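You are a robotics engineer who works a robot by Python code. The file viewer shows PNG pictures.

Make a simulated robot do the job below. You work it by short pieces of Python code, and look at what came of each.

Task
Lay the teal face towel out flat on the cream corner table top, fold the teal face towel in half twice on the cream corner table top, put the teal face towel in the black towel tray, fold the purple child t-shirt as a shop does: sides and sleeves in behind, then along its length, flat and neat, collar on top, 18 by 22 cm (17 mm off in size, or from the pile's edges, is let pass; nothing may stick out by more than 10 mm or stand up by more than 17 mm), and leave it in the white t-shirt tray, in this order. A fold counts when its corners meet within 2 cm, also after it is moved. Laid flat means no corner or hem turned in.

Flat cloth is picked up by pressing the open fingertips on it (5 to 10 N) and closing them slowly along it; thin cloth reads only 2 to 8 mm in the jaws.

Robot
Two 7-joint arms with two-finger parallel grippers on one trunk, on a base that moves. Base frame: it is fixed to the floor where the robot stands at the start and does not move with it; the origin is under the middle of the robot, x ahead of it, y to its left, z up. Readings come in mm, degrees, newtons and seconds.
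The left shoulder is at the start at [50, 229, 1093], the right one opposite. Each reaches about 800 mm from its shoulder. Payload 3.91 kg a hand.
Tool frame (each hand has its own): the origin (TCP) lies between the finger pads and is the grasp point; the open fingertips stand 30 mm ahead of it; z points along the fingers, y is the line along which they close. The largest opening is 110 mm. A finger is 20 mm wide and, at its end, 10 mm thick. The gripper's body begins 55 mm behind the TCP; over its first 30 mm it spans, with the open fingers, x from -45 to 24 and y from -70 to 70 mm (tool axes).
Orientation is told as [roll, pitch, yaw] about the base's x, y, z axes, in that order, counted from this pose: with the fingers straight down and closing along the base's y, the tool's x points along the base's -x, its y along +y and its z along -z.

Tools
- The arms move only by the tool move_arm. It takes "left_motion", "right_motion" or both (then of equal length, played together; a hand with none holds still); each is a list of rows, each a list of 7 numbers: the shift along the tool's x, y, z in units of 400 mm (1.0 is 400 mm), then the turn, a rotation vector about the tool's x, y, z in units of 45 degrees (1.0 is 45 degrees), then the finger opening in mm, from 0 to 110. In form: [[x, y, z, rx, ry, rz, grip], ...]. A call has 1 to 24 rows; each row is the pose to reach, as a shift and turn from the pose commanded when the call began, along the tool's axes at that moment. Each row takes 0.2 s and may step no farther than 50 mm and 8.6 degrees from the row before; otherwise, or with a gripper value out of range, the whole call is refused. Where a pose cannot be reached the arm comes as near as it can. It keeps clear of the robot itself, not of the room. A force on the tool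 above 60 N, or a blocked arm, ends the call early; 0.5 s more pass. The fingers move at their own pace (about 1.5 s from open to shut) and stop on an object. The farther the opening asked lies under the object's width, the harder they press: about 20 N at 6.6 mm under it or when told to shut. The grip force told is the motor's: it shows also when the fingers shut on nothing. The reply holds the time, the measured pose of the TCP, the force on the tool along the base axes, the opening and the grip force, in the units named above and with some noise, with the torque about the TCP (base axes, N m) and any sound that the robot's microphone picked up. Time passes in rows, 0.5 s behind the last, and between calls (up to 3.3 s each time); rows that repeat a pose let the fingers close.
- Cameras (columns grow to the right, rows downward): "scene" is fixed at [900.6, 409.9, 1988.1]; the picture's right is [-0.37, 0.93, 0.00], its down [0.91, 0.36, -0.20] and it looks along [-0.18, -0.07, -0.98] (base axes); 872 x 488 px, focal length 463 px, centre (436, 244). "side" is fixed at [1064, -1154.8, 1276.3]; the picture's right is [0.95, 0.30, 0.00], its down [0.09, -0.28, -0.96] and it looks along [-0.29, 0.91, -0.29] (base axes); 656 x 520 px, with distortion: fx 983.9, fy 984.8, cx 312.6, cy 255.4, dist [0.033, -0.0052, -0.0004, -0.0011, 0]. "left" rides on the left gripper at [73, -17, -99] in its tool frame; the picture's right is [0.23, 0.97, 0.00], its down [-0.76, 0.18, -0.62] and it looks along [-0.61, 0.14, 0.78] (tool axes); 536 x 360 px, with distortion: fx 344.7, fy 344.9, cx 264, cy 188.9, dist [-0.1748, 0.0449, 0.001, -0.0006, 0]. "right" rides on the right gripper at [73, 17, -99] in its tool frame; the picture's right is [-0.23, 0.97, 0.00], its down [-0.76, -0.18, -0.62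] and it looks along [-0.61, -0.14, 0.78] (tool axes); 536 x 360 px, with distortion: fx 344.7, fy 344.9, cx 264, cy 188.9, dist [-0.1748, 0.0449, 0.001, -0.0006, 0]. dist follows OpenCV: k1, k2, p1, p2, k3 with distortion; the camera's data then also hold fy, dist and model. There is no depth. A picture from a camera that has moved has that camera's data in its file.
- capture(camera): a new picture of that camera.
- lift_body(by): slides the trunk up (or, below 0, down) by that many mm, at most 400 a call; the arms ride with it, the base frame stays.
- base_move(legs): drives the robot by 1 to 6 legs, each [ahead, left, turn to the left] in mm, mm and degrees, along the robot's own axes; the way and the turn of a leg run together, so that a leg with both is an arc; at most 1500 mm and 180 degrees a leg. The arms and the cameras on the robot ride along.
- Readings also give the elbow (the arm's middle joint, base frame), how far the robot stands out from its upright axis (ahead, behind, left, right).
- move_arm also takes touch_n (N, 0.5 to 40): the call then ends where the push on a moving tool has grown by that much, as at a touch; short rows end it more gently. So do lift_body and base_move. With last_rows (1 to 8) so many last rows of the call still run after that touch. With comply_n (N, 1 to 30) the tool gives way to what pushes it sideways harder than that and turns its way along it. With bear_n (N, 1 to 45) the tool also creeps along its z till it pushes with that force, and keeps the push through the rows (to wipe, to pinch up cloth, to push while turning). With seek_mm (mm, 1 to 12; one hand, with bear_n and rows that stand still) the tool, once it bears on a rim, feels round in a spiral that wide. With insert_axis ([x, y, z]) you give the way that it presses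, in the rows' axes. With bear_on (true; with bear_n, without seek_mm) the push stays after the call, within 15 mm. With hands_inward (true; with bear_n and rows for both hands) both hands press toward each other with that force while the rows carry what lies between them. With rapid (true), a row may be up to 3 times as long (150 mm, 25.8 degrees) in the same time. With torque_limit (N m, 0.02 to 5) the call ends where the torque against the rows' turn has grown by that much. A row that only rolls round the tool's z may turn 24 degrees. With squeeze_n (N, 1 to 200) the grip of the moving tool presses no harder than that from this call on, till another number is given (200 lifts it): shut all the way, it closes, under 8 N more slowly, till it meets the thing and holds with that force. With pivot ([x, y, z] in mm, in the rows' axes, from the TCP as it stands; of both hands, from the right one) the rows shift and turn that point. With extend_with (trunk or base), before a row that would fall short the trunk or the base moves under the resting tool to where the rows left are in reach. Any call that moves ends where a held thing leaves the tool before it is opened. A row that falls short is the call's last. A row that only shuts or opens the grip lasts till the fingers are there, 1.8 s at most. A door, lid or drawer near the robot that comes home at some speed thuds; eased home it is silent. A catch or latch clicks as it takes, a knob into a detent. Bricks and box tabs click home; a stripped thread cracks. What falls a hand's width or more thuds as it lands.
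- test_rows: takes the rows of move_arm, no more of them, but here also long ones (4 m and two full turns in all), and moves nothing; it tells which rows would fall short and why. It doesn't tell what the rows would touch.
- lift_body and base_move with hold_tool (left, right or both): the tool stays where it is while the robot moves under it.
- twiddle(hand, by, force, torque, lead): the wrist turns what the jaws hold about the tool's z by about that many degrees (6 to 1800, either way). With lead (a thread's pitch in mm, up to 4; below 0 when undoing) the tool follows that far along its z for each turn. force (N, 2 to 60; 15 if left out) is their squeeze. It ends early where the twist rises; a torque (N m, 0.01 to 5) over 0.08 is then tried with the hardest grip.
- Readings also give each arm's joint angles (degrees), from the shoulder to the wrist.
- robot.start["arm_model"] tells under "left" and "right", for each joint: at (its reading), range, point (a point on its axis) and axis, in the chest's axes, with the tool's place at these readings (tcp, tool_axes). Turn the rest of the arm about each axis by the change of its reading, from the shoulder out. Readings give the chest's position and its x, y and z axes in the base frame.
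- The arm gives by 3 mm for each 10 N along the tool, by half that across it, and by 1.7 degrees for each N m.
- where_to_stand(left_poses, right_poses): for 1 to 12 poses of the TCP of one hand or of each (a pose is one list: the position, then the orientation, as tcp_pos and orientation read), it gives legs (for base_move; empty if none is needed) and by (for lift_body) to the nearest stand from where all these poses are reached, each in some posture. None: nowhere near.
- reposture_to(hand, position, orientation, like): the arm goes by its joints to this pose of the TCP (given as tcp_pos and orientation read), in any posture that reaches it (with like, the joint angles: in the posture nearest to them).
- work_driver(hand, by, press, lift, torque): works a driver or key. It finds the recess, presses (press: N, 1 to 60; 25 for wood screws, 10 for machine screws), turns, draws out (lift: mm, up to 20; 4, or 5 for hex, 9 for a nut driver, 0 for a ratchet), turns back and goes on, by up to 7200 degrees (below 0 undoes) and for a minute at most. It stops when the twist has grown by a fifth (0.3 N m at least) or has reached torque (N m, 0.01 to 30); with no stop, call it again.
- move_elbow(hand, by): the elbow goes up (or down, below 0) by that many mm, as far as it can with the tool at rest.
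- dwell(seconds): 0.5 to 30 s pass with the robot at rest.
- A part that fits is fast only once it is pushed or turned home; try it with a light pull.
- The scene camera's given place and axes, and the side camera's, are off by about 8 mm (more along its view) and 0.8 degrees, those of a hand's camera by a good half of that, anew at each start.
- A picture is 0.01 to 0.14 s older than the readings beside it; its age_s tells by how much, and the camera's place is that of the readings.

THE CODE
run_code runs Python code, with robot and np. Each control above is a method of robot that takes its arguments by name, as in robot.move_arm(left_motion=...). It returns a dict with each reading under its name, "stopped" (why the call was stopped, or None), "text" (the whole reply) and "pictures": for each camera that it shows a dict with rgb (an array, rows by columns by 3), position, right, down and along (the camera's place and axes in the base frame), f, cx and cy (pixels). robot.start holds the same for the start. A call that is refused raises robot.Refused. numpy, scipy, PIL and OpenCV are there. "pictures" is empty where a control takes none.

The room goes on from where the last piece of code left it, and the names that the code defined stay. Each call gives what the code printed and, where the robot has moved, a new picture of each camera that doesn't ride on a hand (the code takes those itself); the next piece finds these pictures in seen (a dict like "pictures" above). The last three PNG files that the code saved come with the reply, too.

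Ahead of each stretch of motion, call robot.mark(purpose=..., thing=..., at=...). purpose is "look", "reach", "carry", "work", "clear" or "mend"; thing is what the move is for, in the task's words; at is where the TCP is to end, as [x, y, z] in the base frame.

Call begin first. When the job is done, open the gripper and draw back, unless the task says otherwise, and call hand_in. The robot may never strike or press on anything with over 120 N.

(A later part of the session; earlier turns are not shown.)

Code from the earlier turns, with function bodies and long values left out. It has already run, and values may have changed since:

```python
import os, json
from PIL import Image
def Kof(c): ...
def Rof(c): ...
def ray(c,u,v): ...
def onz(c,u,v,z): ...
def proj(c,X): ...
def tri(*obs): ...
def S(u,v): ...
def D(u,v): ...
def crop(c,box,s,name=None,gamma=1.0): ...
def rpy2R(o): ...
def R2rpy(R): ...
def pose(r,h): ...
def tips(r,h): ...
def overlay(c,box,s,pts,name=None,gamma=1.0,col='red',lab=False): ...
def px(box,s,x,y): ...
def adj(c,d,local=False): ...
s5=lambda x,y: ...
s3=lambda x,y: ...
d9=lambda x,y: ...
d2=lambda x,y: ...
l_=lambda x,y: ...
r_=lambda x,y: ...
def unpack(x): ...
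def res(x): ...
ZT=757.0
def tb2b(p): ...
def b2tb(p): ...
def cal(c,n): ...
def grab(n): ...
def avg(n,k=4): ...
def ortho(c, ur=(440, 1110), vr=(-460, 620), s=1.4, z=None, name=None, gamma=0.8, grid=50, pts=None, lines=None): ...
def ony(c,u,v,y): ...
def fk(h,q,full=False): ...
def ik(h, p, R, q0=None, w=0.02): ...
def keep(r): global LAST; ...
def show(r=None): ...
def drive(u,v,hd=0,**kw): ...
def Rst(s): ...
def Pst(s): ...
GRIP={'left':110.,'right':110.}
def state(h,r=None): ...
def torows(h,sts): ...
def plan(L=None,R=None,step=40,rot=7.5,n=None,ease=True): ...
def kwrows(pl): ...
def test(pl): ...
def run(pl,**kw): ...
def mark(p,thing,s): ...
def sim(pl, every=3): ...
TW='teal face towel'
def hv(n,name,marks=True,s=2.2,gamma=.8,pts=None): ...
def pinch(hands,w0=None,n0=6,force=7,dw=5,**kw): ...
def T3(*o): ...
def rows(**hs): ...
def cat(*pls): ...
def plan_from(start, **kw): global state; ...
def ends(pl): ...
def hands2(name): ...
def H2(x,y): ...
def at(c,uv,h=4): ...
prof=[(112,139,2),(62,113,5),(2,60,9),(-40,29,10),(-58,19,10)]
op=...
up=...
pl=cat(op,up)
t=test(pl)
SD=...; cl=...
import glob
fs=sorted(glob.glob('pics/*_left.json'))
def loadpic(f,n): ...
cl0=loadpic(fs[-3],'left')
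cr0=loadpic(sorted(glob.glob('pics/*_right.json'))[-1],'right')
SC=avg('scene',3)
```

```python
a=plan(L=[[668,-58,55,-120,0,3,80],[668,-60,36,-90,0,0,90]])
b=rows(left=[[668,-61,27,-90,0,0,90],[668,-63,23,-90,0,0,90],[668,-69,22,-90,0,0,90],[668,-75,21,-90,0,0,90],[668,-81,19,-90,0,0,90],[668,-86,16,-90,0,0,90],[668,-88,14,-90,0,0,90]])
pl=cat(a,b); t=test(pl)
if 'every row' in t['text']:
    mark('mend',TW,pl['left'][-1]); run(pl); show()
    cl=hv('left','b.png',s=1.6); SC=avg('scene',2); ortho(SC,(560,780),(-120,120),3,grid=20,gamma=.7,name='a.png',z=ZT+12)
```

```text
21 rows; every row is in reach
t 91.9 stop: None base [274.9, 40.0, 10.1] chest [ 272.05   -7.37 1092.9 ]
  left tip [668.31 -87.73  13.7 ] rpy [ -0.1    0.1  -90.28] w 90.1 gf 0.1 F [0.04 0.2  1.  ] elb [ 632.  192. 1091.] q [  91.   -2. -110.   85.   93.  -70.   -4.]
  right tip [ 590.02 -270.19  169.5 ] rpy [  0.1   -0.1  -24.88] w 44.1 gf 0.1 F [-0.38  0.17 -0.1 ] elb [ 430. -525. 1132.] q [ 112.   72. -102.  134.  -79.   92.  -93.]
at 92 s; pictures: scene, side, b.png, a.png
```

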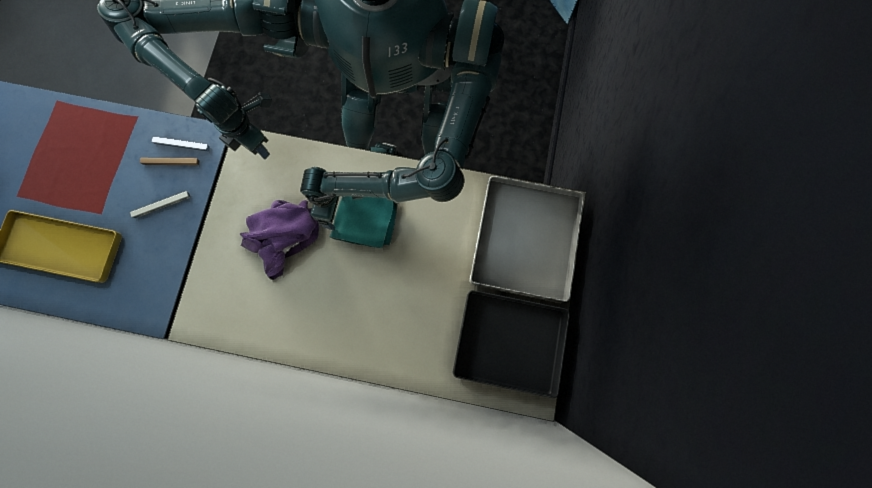

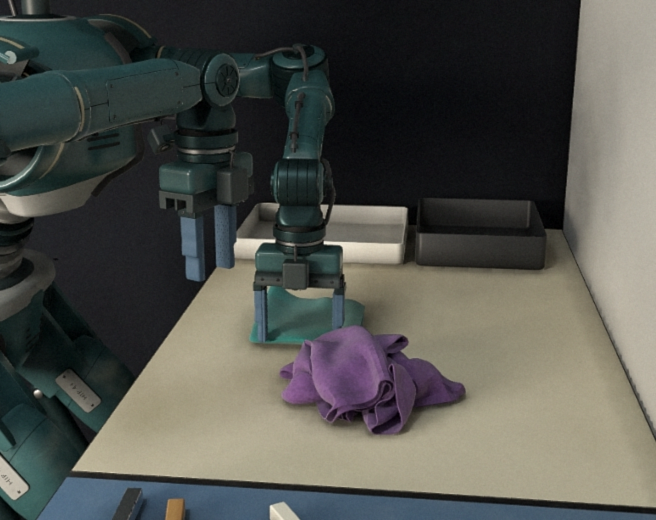

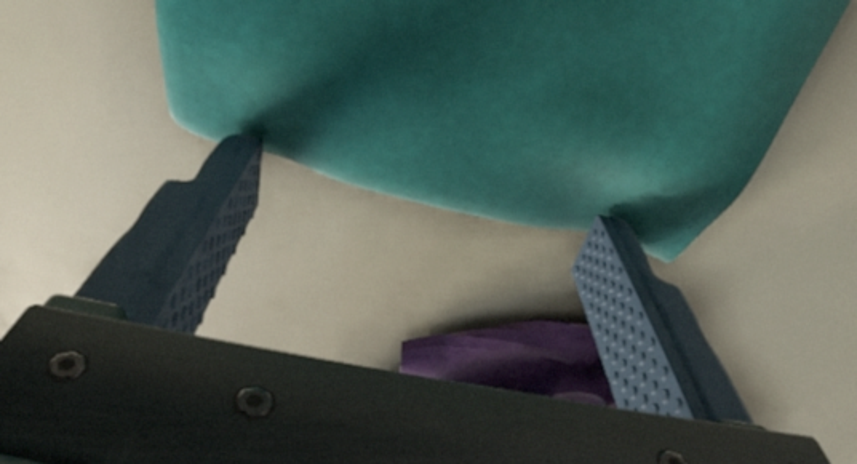

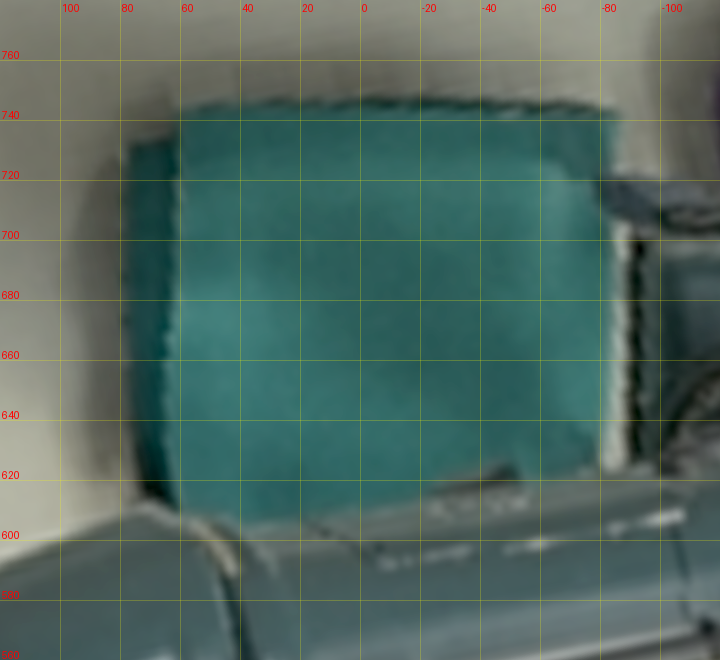

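```python
pl=plan(L=[[672,-84,40,-92,0,0,92],[725,-20,60,-135,-10,0,105],[778,45,28,-175,-27,0,110]])
t=test(pl)
if 'every row' in t['text']:
    mark('look',TW,pl['left'][-1]); run(pl); show()
    cl=avg('left',3); crop(cl,(0,0,536,290),2.8,'b.png',.55); SC=avg('scene',2); ortho(SC,(560,780),(-120,120),3,grid=20,gamma=.7,name='a.png',z=ZT+12)
```

```text
14 rows; every row is in reach
t 95.4 stop: None base [274.9, 40.0, 10.1] chest [ 272.15   -7.39 1092.7 ]
  left tip [777.24  45.03  28.1 ] rpy [  -2.8   -27.   -174.08] w 107.6 gf 0.1 F [ 0.16 -0.23 -0.1 ] elb [ 628.  200. 1043.] q [  81.   -0.  -99.   35.  108. -100. -139.]
  right tip [ 590.12 -270.21  169.5 ] rpy [  0.1   -0.1  -24.88] w 44.1 gf 0.1 F [-0.2   0.04  0.2 ] elb [ 430. -525. 1133.] q [ 113.   72. -102.  134.  -79.   92.  -94.]
at 95 s; pictures: scene, side, b.png, a.png
```

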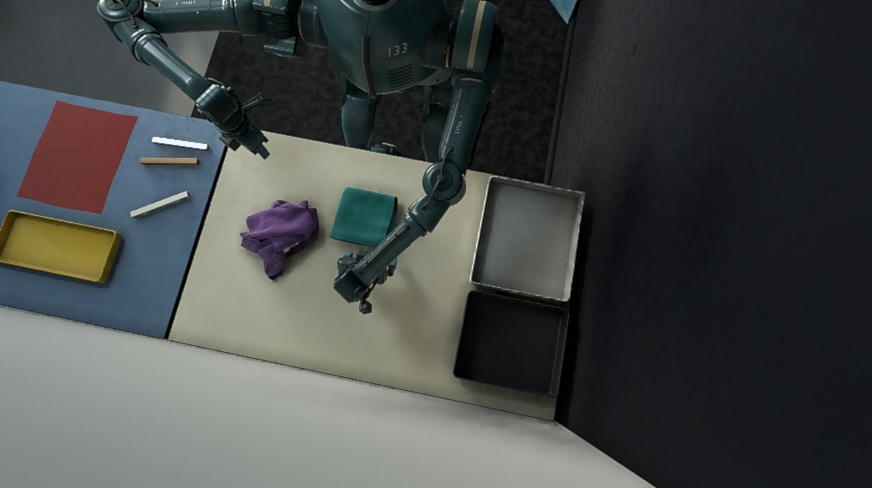

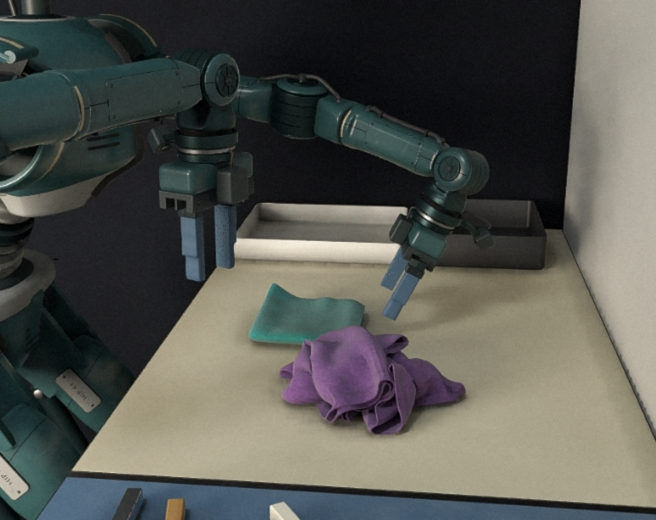

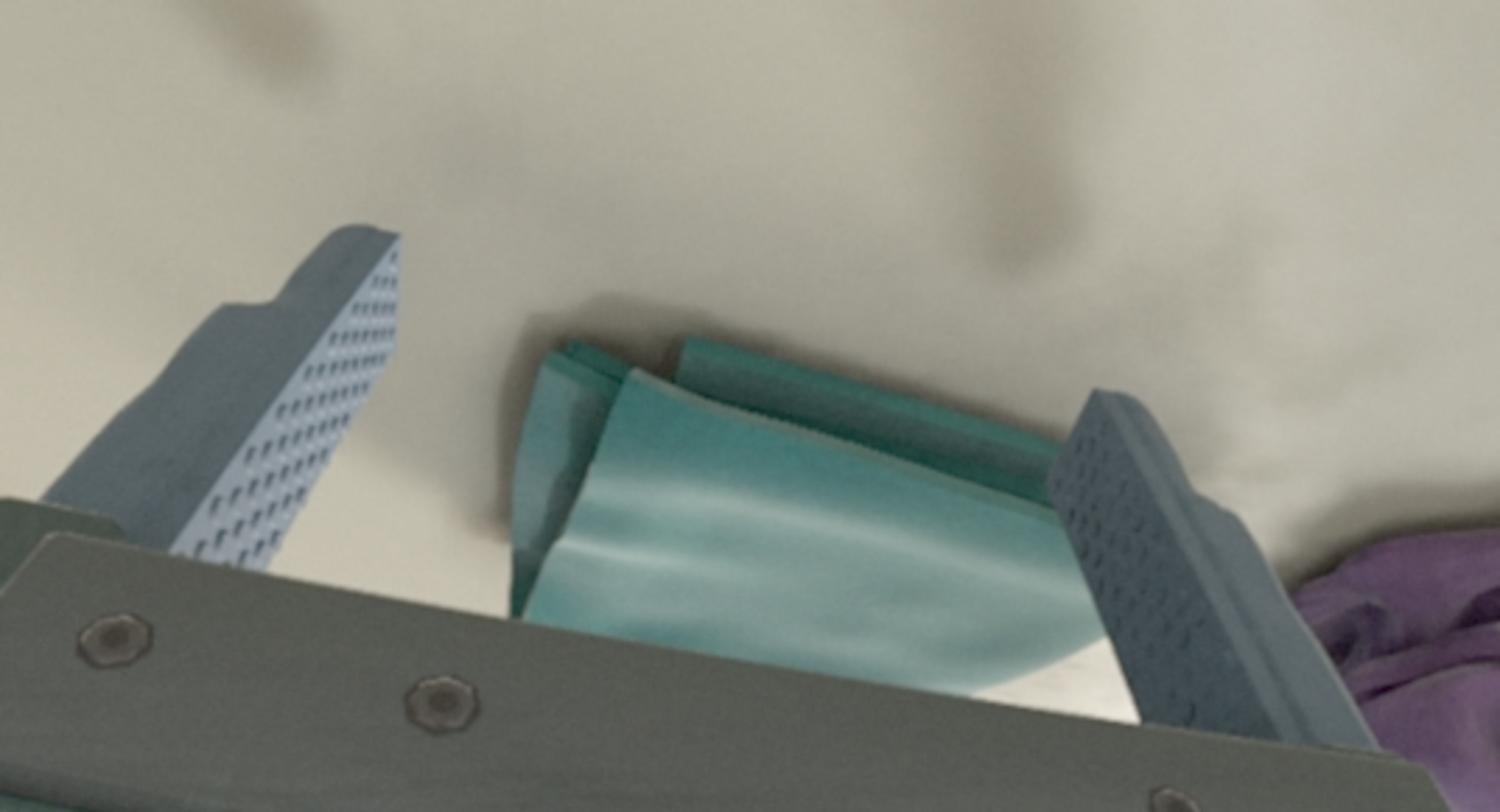

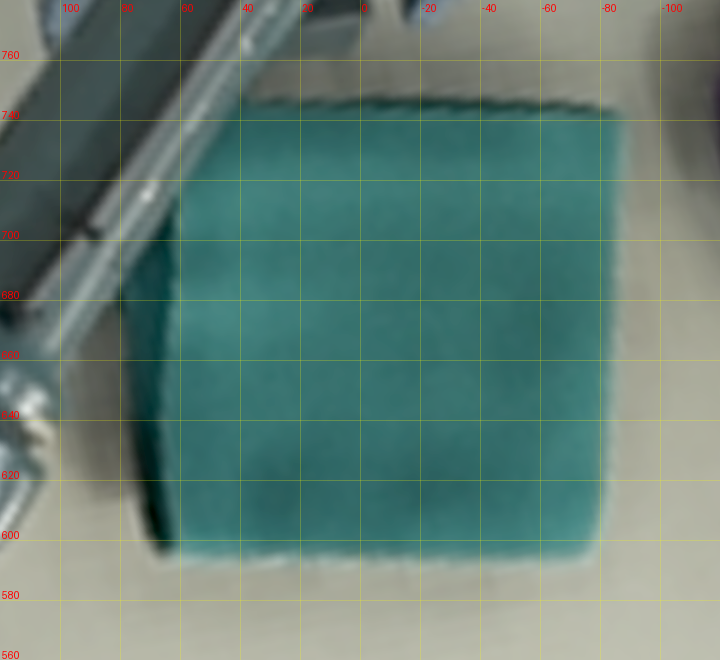

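```python
q=lambda x,y:px((0,0),2.8,x,y)
for n,xy,hs in [('L1',(634,372),(12,15)),('L2',(548,353),(8,11)),('L3',(572,342),(3,6)),('L4',(686,341),(2,4))]:
    print(n,[at(cl,q(*xy),h) for h in hs])
crop(cl,(170,100,400,230),6,'b.png',.55)
```

```text
L1 [array([742.28,  62.26]), array([746.91,  62.51])]
L2 [array([734.3,  79.1]), array([738.98,  78.85])]
L3 [array([732.82,  75.25]), array([737.32,  75.12])]
L4 [array([742.62,  53.93]), array([745.42,  54.23])]
at 95 s; pictures: b.png
```

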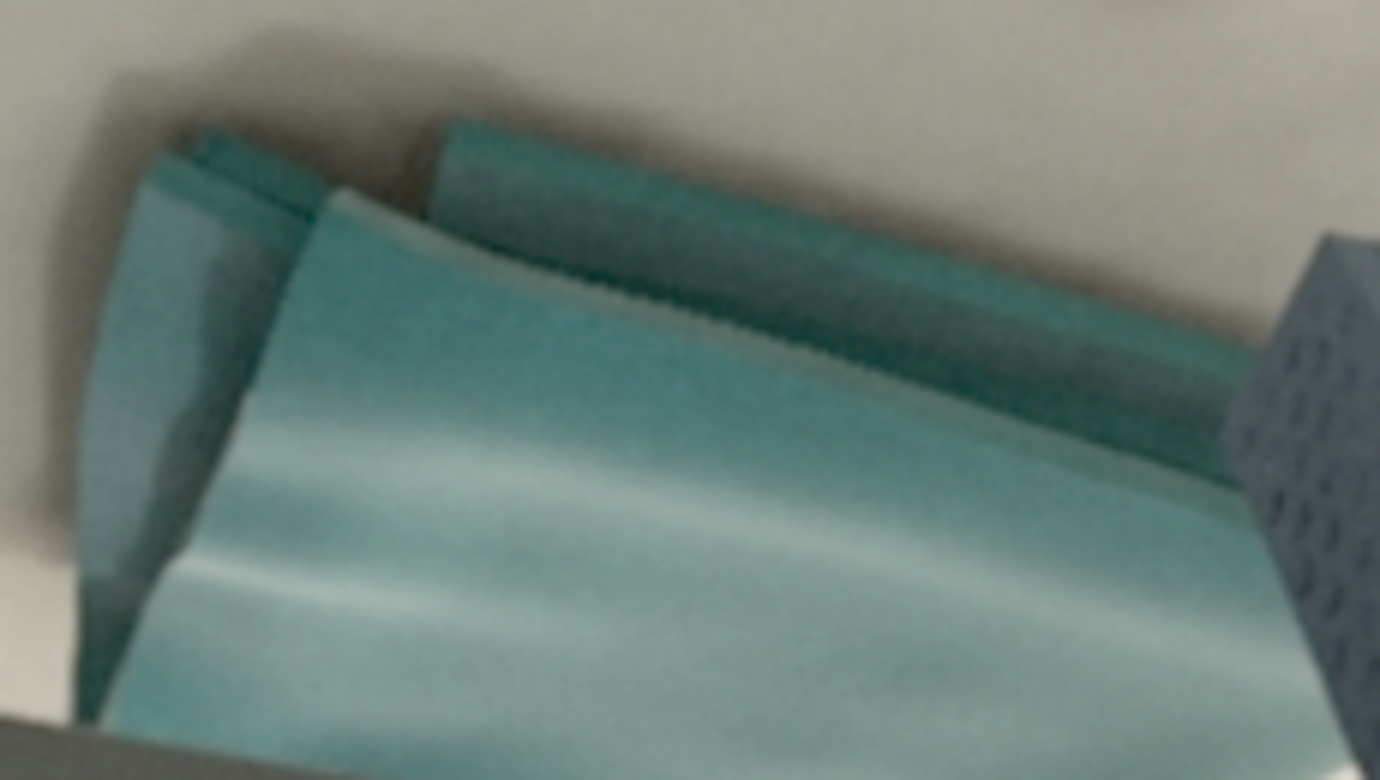

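```python
s0=[736.5,55,7,-162,1.5,-4.8,61]
p,R=Pst(s0); print([b2tb(p+R@[0,y,30])-[0,0,ZT] for y in(-35.5,35.5)])
pl=plan(L=[[750,52,38,-165,-10,-3,66],[737,55,24,-162,0,-4.8,61],s0],step=25)
t=test(pl)
if 'every row' in t['text']:
    mark('mend',TW,s0); run(pl)
    cl=grab('left'); a=crop(cl,(100,60,440,260),2.2,None,.55)
    g=[61]*3+[57,53,49,45,41,37,37]
    r=keep(robot.move_arm(left_motion=[[0,0,0,0,0,0,float(x)] for x in g],bear_n=3.5)); GRIP['left']=37.; show()
    cl=grab('left'); b=crop(cl,(100,60,440,260),2.2,None,.55)
    im=Image.new('RGB',(a.width*2,a.height)); im.paste(a,(0,0)); im.paste(b,(a.width,0)); im.save('b.png')
```

```text
[array([725.57,  88.63,   3.89]), array([747.43,  21.37,  10.11])]
6 rows; every row is in reach
t 100.1 stop: None base [274.9, 40.0, 10.1] chest [ 271.84   -7.43 1092.6 ]
  left tip [737.05  54.07   8.13] rpy [   5.3    -0.1  -161.88] w 35.5 gf 0.9 F [ 0.15 -0.84  4.1 ] elb [ 610.  334. 1072.] q [  87.   25. -106.   93.   87.  -68.  -93.]
  right tip [ 589.9  -270.32  169.6 ] rpy [  0.2   -0.1  -24.88] w 44.1 gf 0.0 F [-0.49  0.09  0.4 ] elb [ 430. -525. 1133.] q [ 113.   72. -102.  134.  -79.   92.  -94.]
at 100 s; pictures: scene, side, b.png
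```

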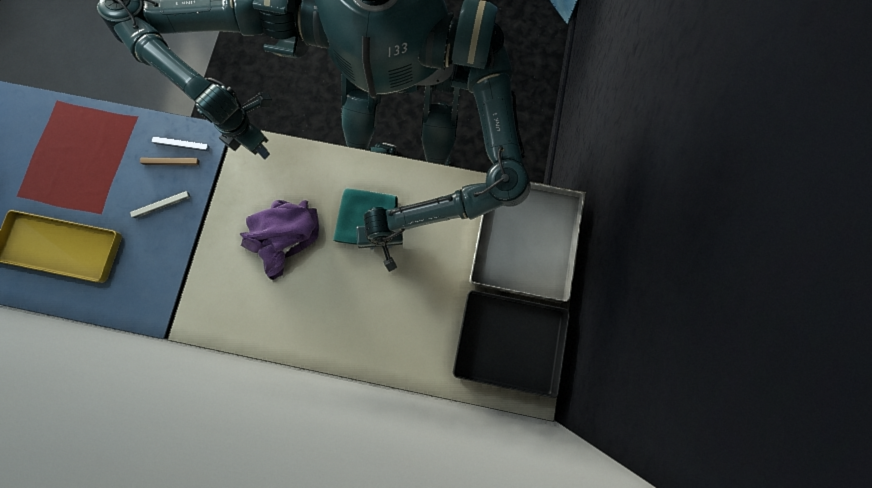

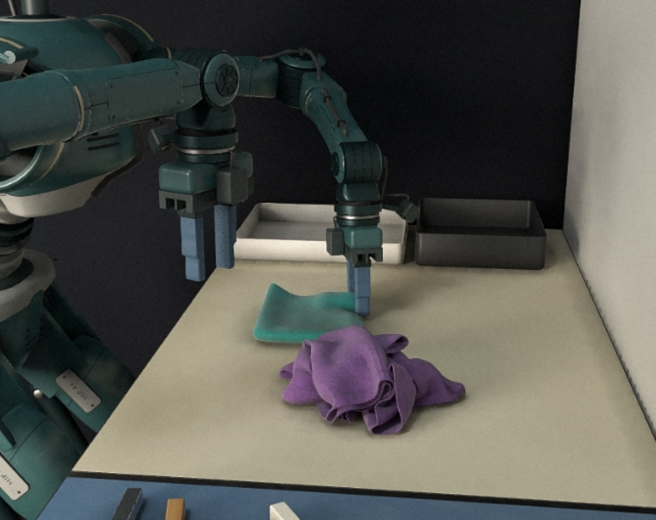

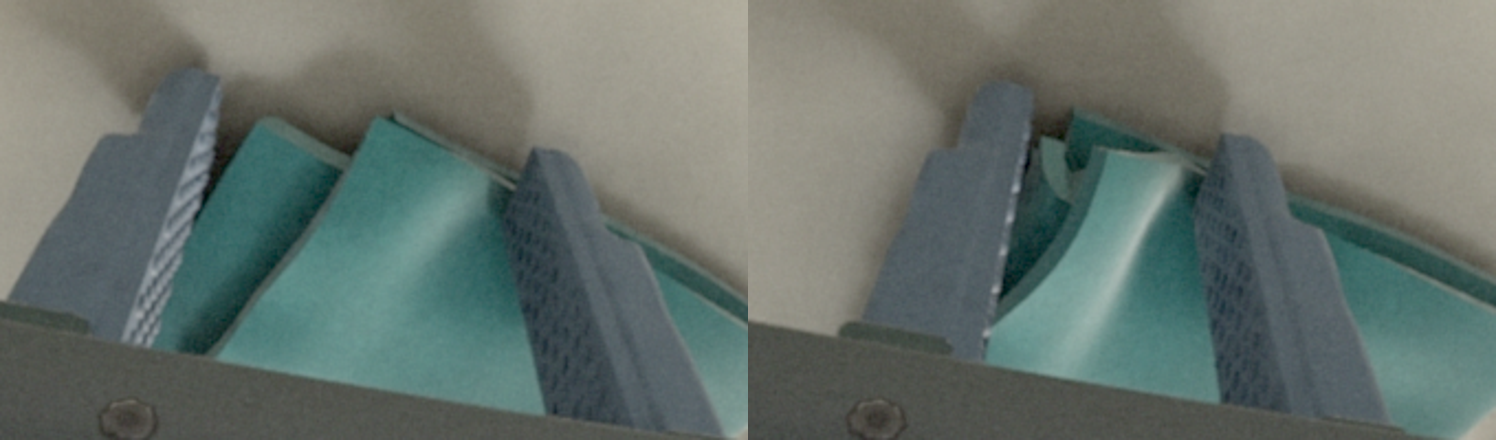

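```python
s=state('left'); print(s)
pl=rows(left=[[s[0],s[1],s[2]-.8,-162,1.5,-4.8,g] for g in(43,49,55,61)]+[[s[0]+1,s[1],15,-162,1.5,-3,61],[s[0]+3,s[1]-3,24,-162,1,-1,61]])
mark('mend',TW,pl['left'][-1]); run(pl); show()
cl=avg('left',3); crop(cl,(100,60,440,260),4,'b.png',.55)
ortho(cl,(690,780),(-30,110),6,grid=10,gamma=.55,name='a.png',z=ZT+7)
```

```text
[ 737.05   54.07    8.13 -161.88    1.55   -5.07   37.  ]
t 108.1 stop: None base [274.9, 40.0, 10.1] chest [ 272.15   -7.39 1092.6 ]
  left tip [739.57  52.35  22.51] rpy [   1.1     0.4  -162.28] w 60.8 gf 0.1 F [-0.3   0.05  0.1 ] elb [ 617.  319. 1082.] q [  89.   22. -106.   91.   88.  -73.  -93.]
  right tip [ 590.14 -270.16  169.6 ] rpy [  0.2   -0.1  -24.88] w 44.1 gf 0.1 F [-0.38  0.17  0.3 ] elb [ 430. -525. 1133.] q [ 113.   72. -102.  134.  -79.   92.  -94.]
at 108 s; pictures: scene, side, b.png, a.png
```

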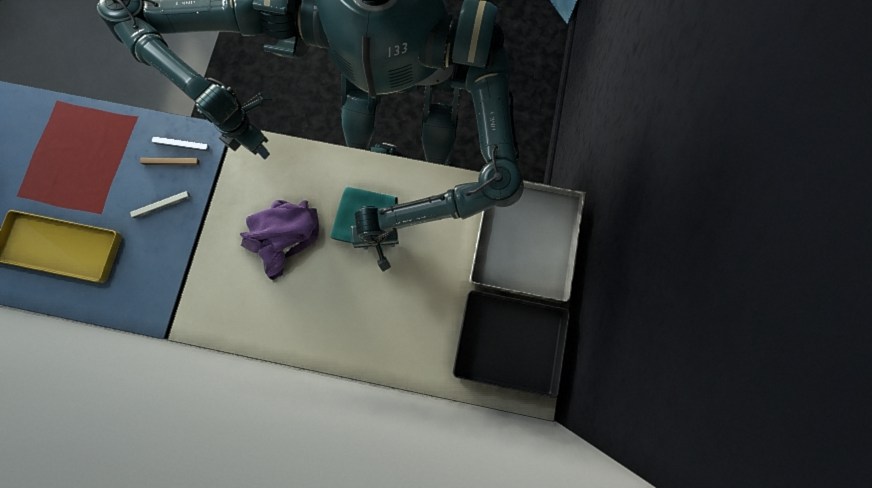

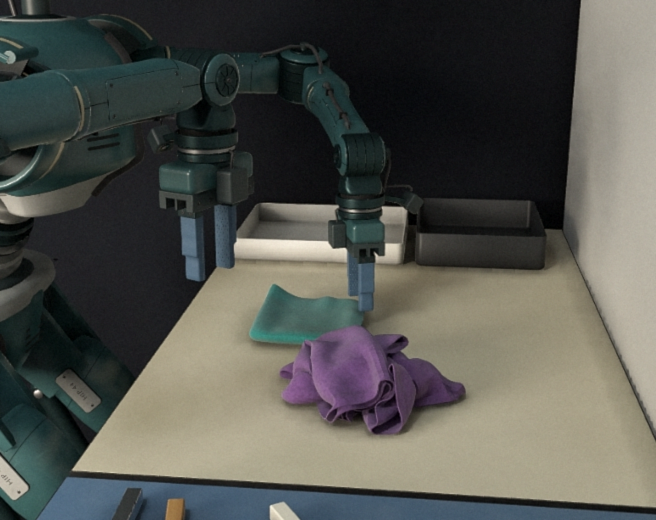

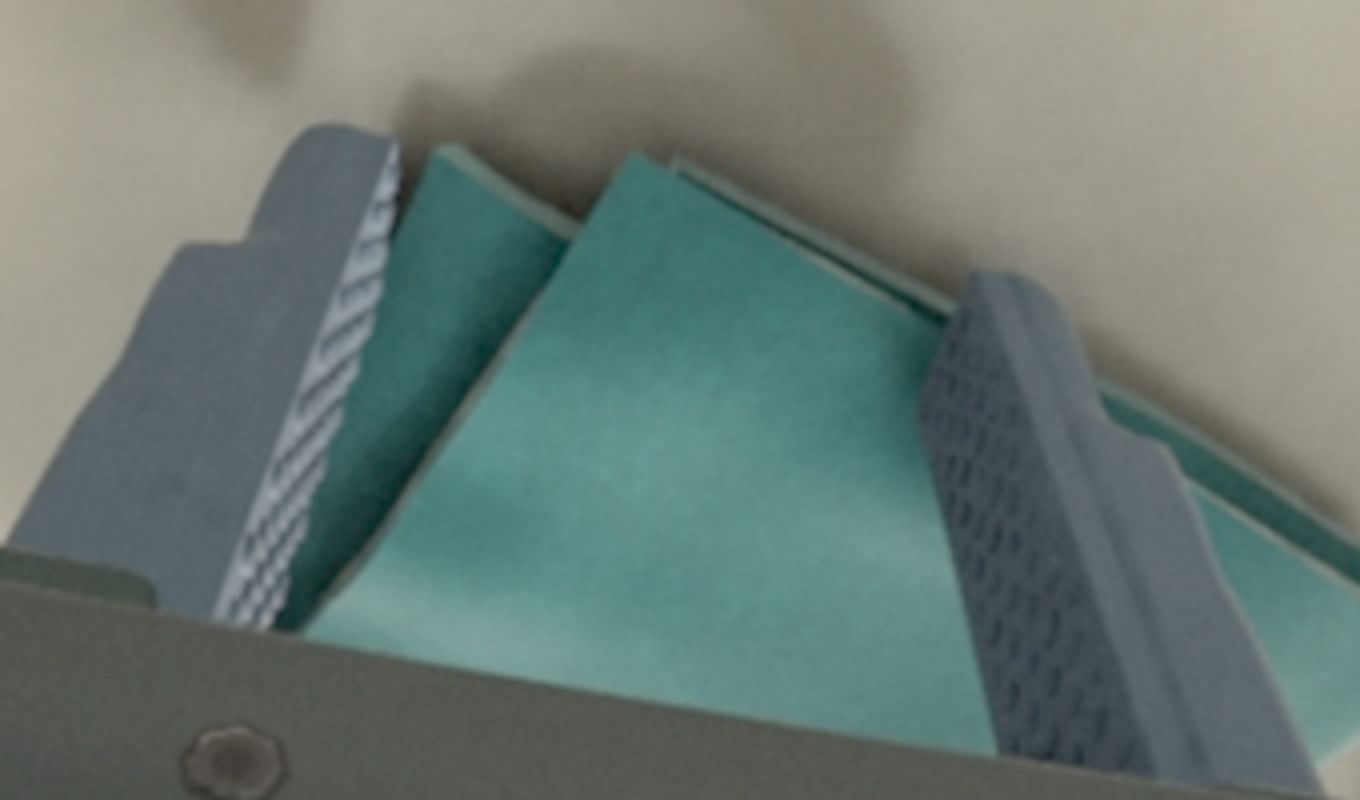

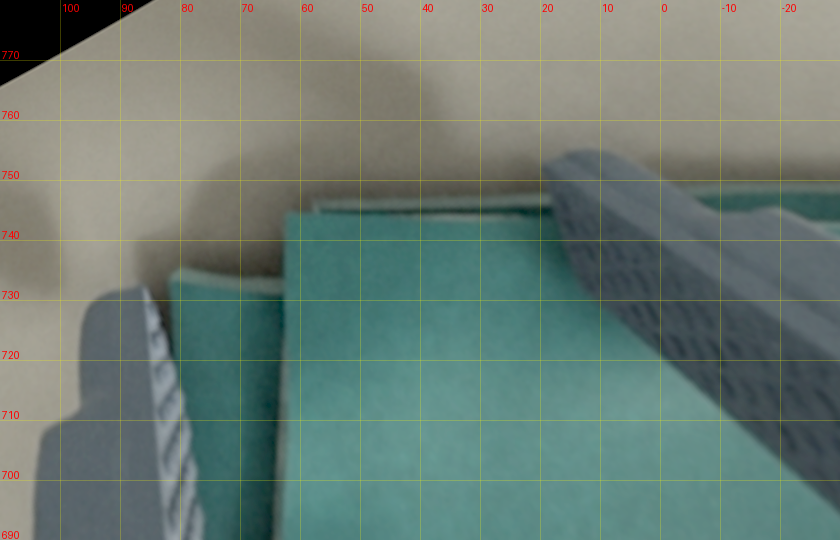

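```python
s0=[739,42.5,11,-158,0,0,70]
p,R=Pst(s0); print([b2tb(p+R@[0,y,30])-[0,0,ZT] for y in(-40,40)])
pl=plan(L=[[739.3,44,20,-159,0,0,70],s0],n=4)
mark('mend',TW,s0); run(pl)
g=[70]*4+[66,62,58,54,50,50]
r=keep(robot.move_arm(left_motion=[[0,0,0,0,0,0,float(x)] for x in g],bear_n=4)); GRIP['left']=50.; show()
cl=avg('left',3); crop(cl,(100,60,440,260),4,'b.png',.55)
ortho(cl,(690,780),(-30,110),6,grid=10,gamma=.55,name='a.png',z=ZT+7)
```

```text
[array([724.02,  79.59,  11.  ]), array([753.98,   5.41,  11.  ])]
t 112.0 stop: None base [274.9, 40.0, 10.1] chest [ 271.95   -7.35 1092.6 ]
  left tip [739.01  42.35   6.8 ] rpy [   0.      0.2  -157.98] w 49.1 gf 0.8 F [0.13 0.18 3.4 ] elb [ 620.  304. 1072.] q [  87.   19. -106.   88.   88.  -73.  -88.]
  right tip [ 589.92 -270.23  169.5 ] rpy [  0.2   -0.1  -24.88] w 44.1 gf 0.1 F [-0.47  0.19  0.3 ] elb [ 430. -525. 1133.] q [ 113.   72. -102.  134.  -79.   92.  -94.]
at 112 s; pictures: scene, side, b.png, a.png
```

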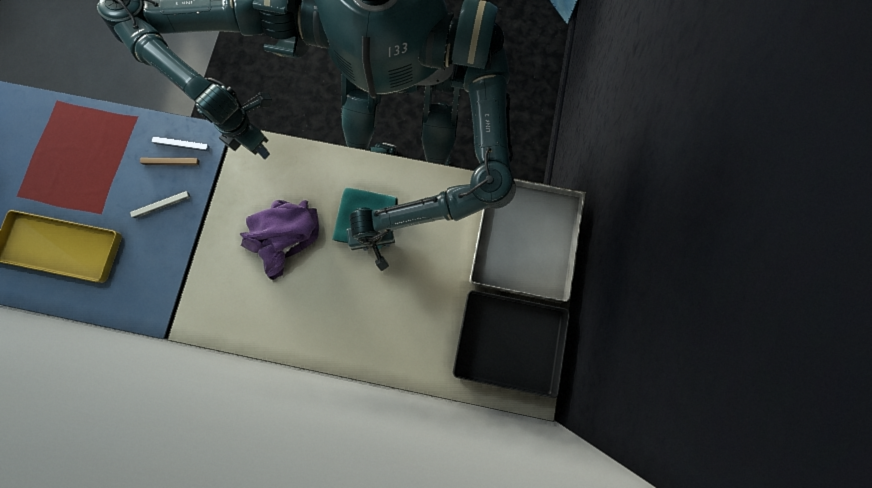

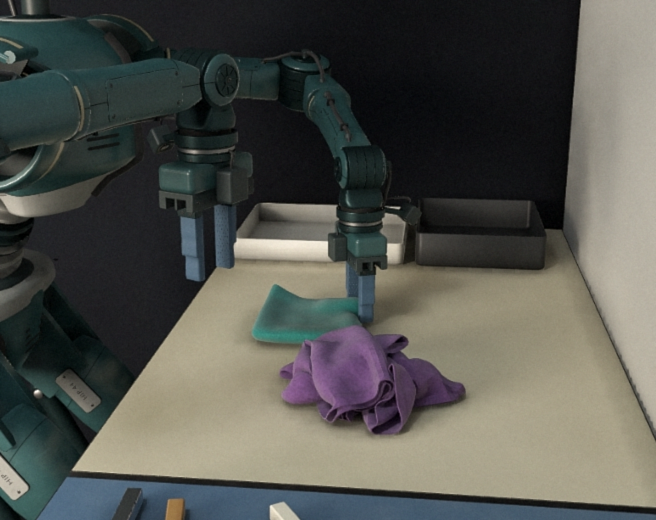

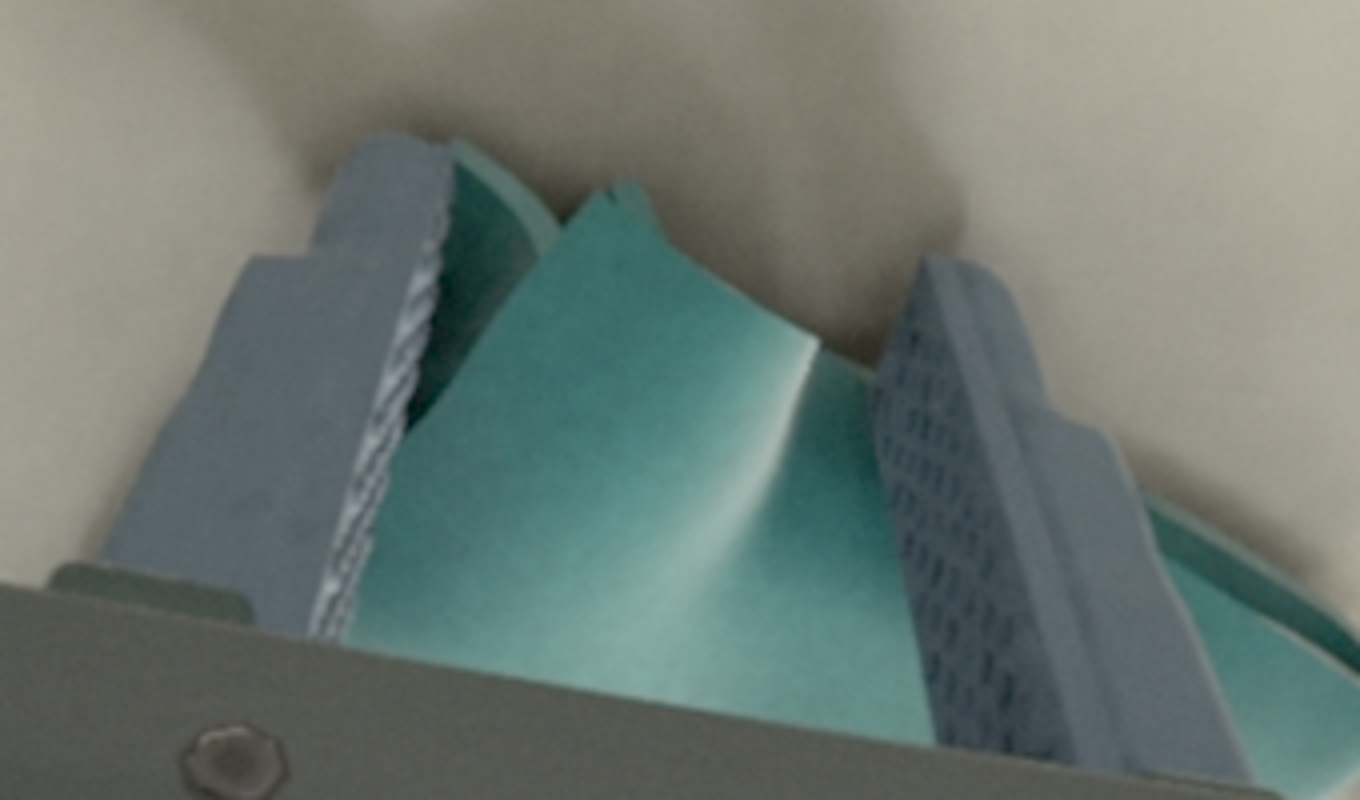

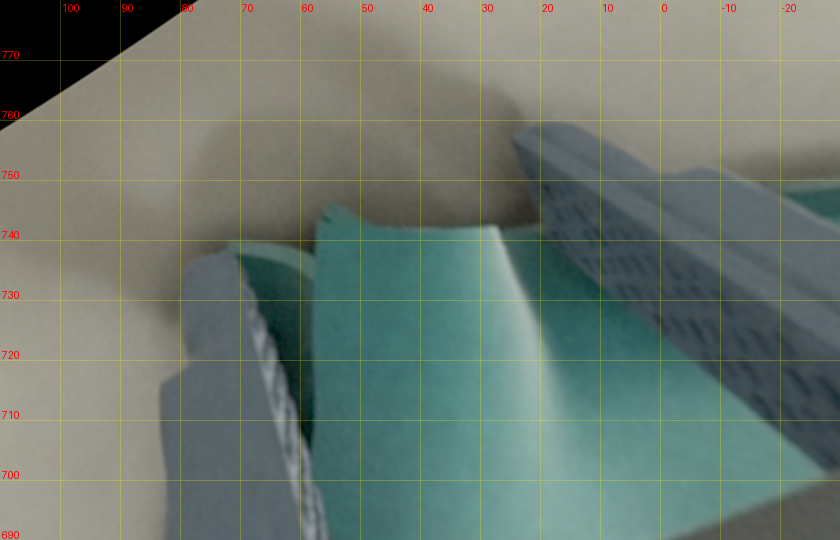

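```python
s=state('left')
op=rows(left=[[s[0],s[1],s[2]-.8,-158,0,0,g] for g in(57,64,71)]+[[s[0],s[1],14,-158,0,0,71],[s[0]-2,s[1],32,-156,0,0,70]])
up=plan_from(ends(op),L=[[690,25,65,-130,6,0,55],[610,-8,55,-90,17,0,38]])
pl=cat(op,up); t=test(pl)
if 'every row' in t['text']:
    mark('mend',TW,pl['left'][-1]); run(pl); show()
    cl=hv('left','b.png',s=2,gamma=.6); SC=avg('scene',2); ortho(SC,(560,780),(-120,120),3,grid=20,gamma=.7,name='a.png',z=ZT+12)
```

```text
16 rows; every row is in reach
t 115.9 stop: None base [274.9, 40.0, 10.1] chest [ 272.25   -7.4  1092.4 ]
  left tip [610.02  -7.89  53.18] rpy [ 16.8   -0.1  -89.98] w 39.0 gf 0.1 F [-0.13 -0.18  0.3 ] elb [ 628.  273. 1091.] q [  91.   13. -105.  122.   66.  -83.   23.]
  right tip [ 590.12 -270.26  169.6 ] rpy [  0.2   -0.1  -24.88] w 44.1 gf 0.0 F [-0.3   0.56  0.5 ] elb [ 429. -525. 1134.] q [ 114.   72. -103.  134.  -79.   92.  -94.]
at 116 s; pictures: scene, side, b.png, a.png
```

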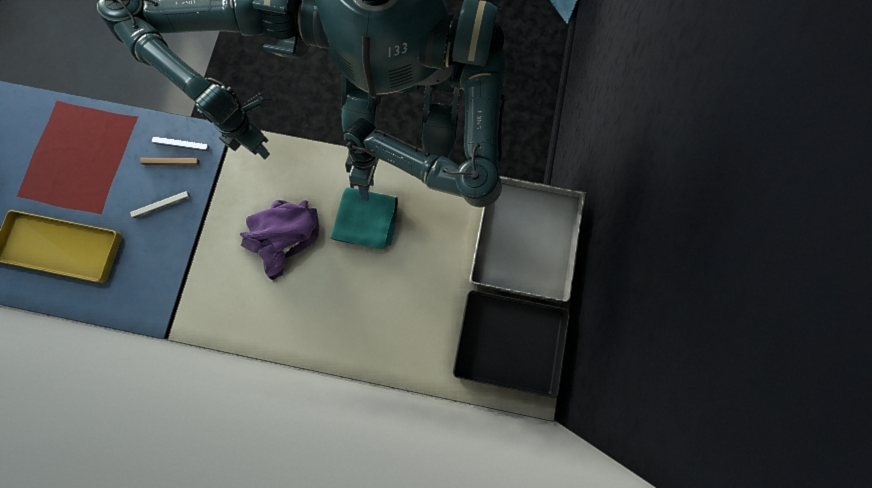

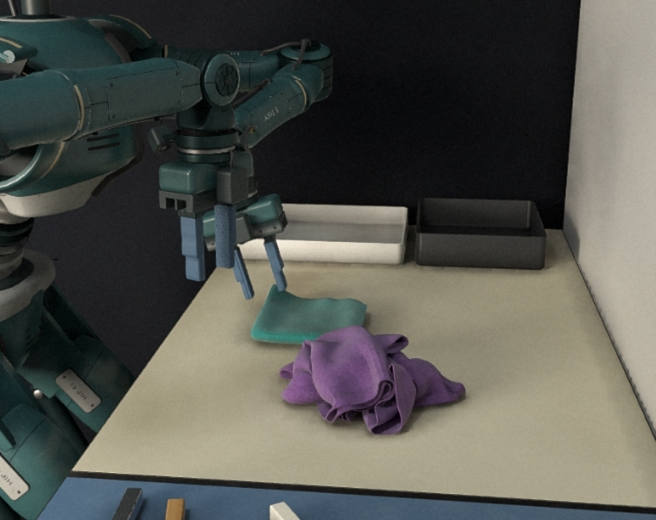

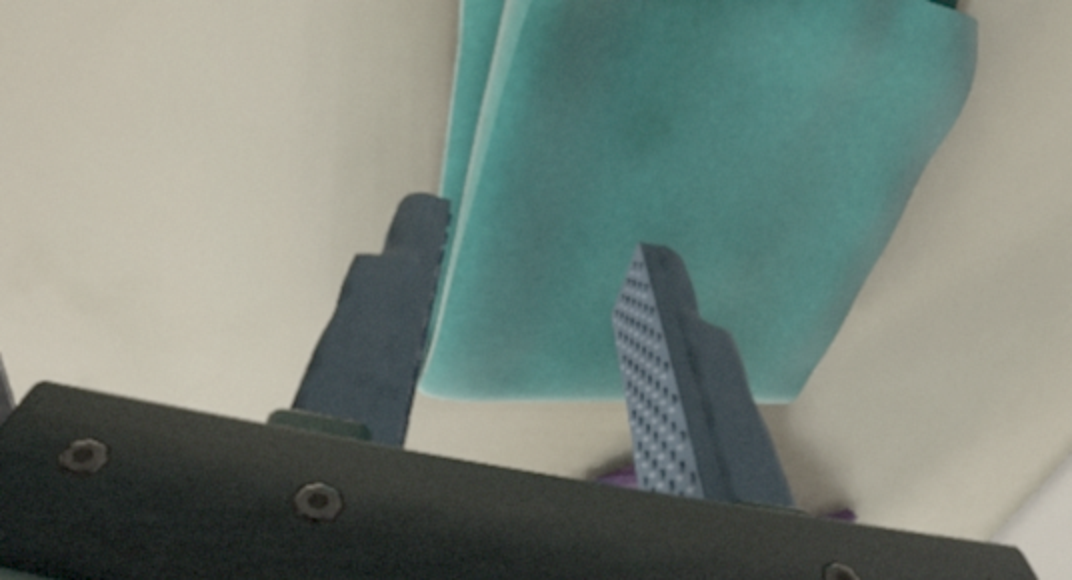

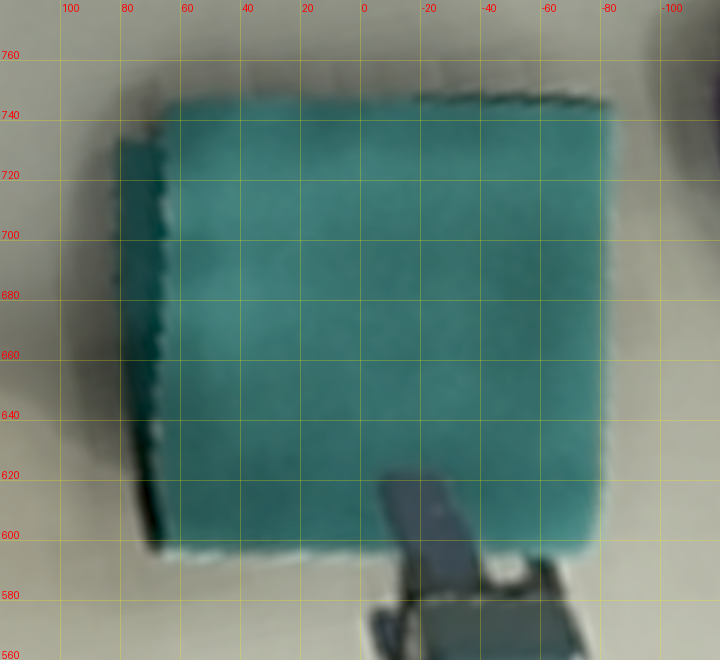

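```python
e1=at(cl,px((0,0),2,444,160),4); e2=at(cl,px((0,0),2,466,170),20); print(e1,e2)
uc=min(e1[0],e2[0])-3+19*np.cos(np.radians(17))
s0=[uc,-6,13,-90,17,0,38]; print(uc)
pl=plan(L=[s0],step=25); mark('mend',TW,s0); run(pl)
r=pinch(['left'],n0=4,force=5); show()
cl=hv('left','b.png',s=2,gamma=.6)
```

```text
[597.71  -6.4 ] [599.41  -1.78]
612.883560474926
t 121.6 stop: None base [274.9, 40.0, 10.1] chest [ 271.94   -7.45 1092.4 ]
  left tip [615.87  -6.39  11.3 ] rpy [ 17.6    0.   -89.98] w 9.4 gf 19.7 F [ 1.07 -0.8   6.9 ] elb [ 627.  270. 1065.] q [  86.   12. -110.  120.   59.  -81.   23.]
  right tip [ 589.9  -270.32  169.6 ] rpy [  0.2   -0.1  -24.88] w 44.1 gf 0.0 F [-0.27  0.76  0.5 ] elb [ 429. -525. 1134.] q [ 114.   72. -103.  134.  -79.   92.  -94.]
at 122 s; pictures: scene, side, b.png
```

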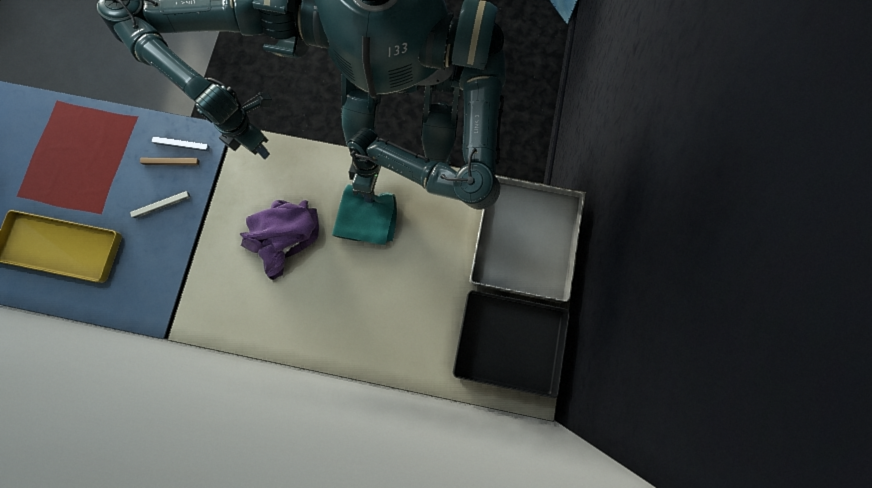

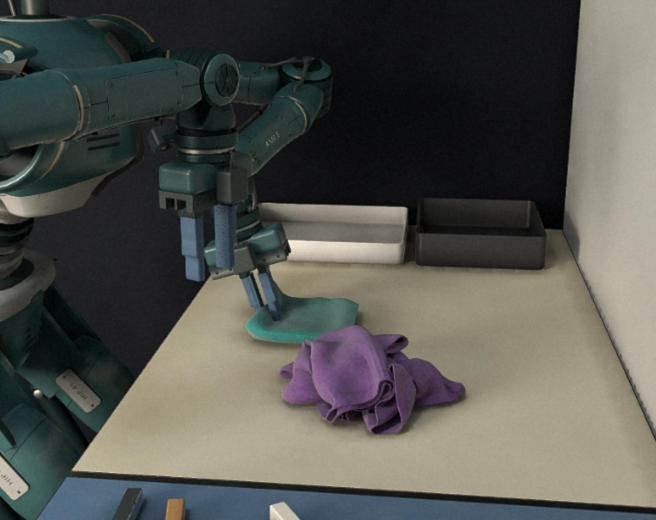

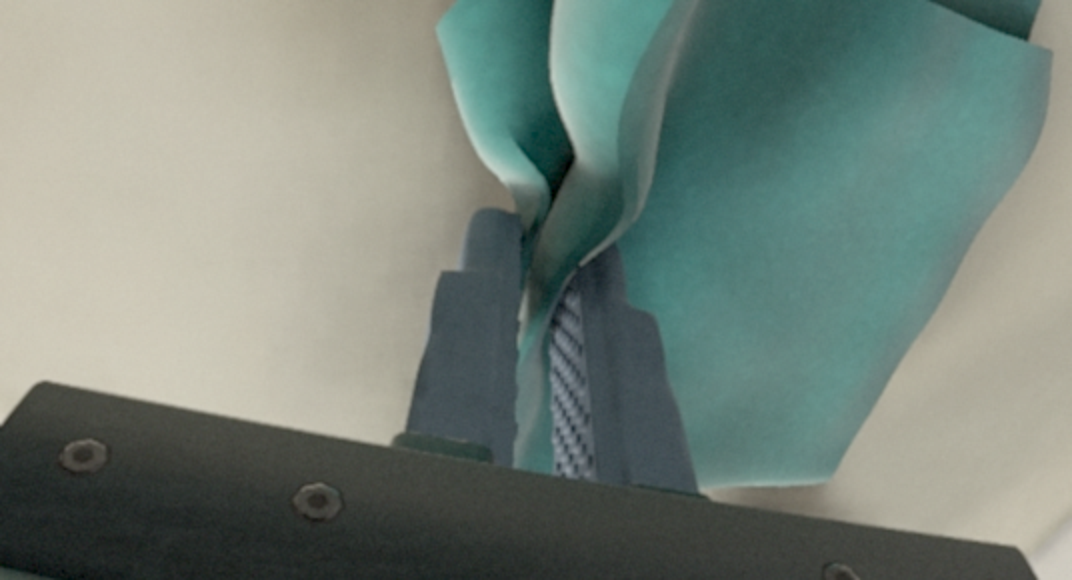

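```python
pl=plan(L=[[635,0,55,-90,14,0,0],[690,25,125,-90,8,0,0],[790,90,165,-90,3,0,0]],step=28)
t=test(pl)
if 'every row' in t['text']:
    mark('mend',TW,pl['left'][-1]); run(pl); show()
    cl=hv('left','b.png',s=2,gamma=.6); SD=grab('side'); crop(SD,(320,170,460,330),4,'a.png',.7)
```

```text
11 rows; every row is in reach
t 124.1 stop: None base [274.9, 40.0, 10.1] chest [ 272.25   -7.4  1092.3 ]
  left tip [789.68  91.16 161.84] rpy [  2.8    0.1  -89.78] w 8.6 gf 19.3 F [-0.35 -0.24 -0.5 ] elb [ 607.  338. 1130.] q [ 98.  26. -93.  85.  94. -90. -31.]
  right tip [ 590.12 -270.26  169.6 ] rpy [  0.2   -0.1  -24.88] w 44.1 gf 0.1 F [-0.03  0.41  0.5 ] elb [ 429. -525. 1134.] q [ 114.   72. -103.  134.  -79.   92.  -94.]
at 126 s; pictures: scene, side, b.png, a.png
```

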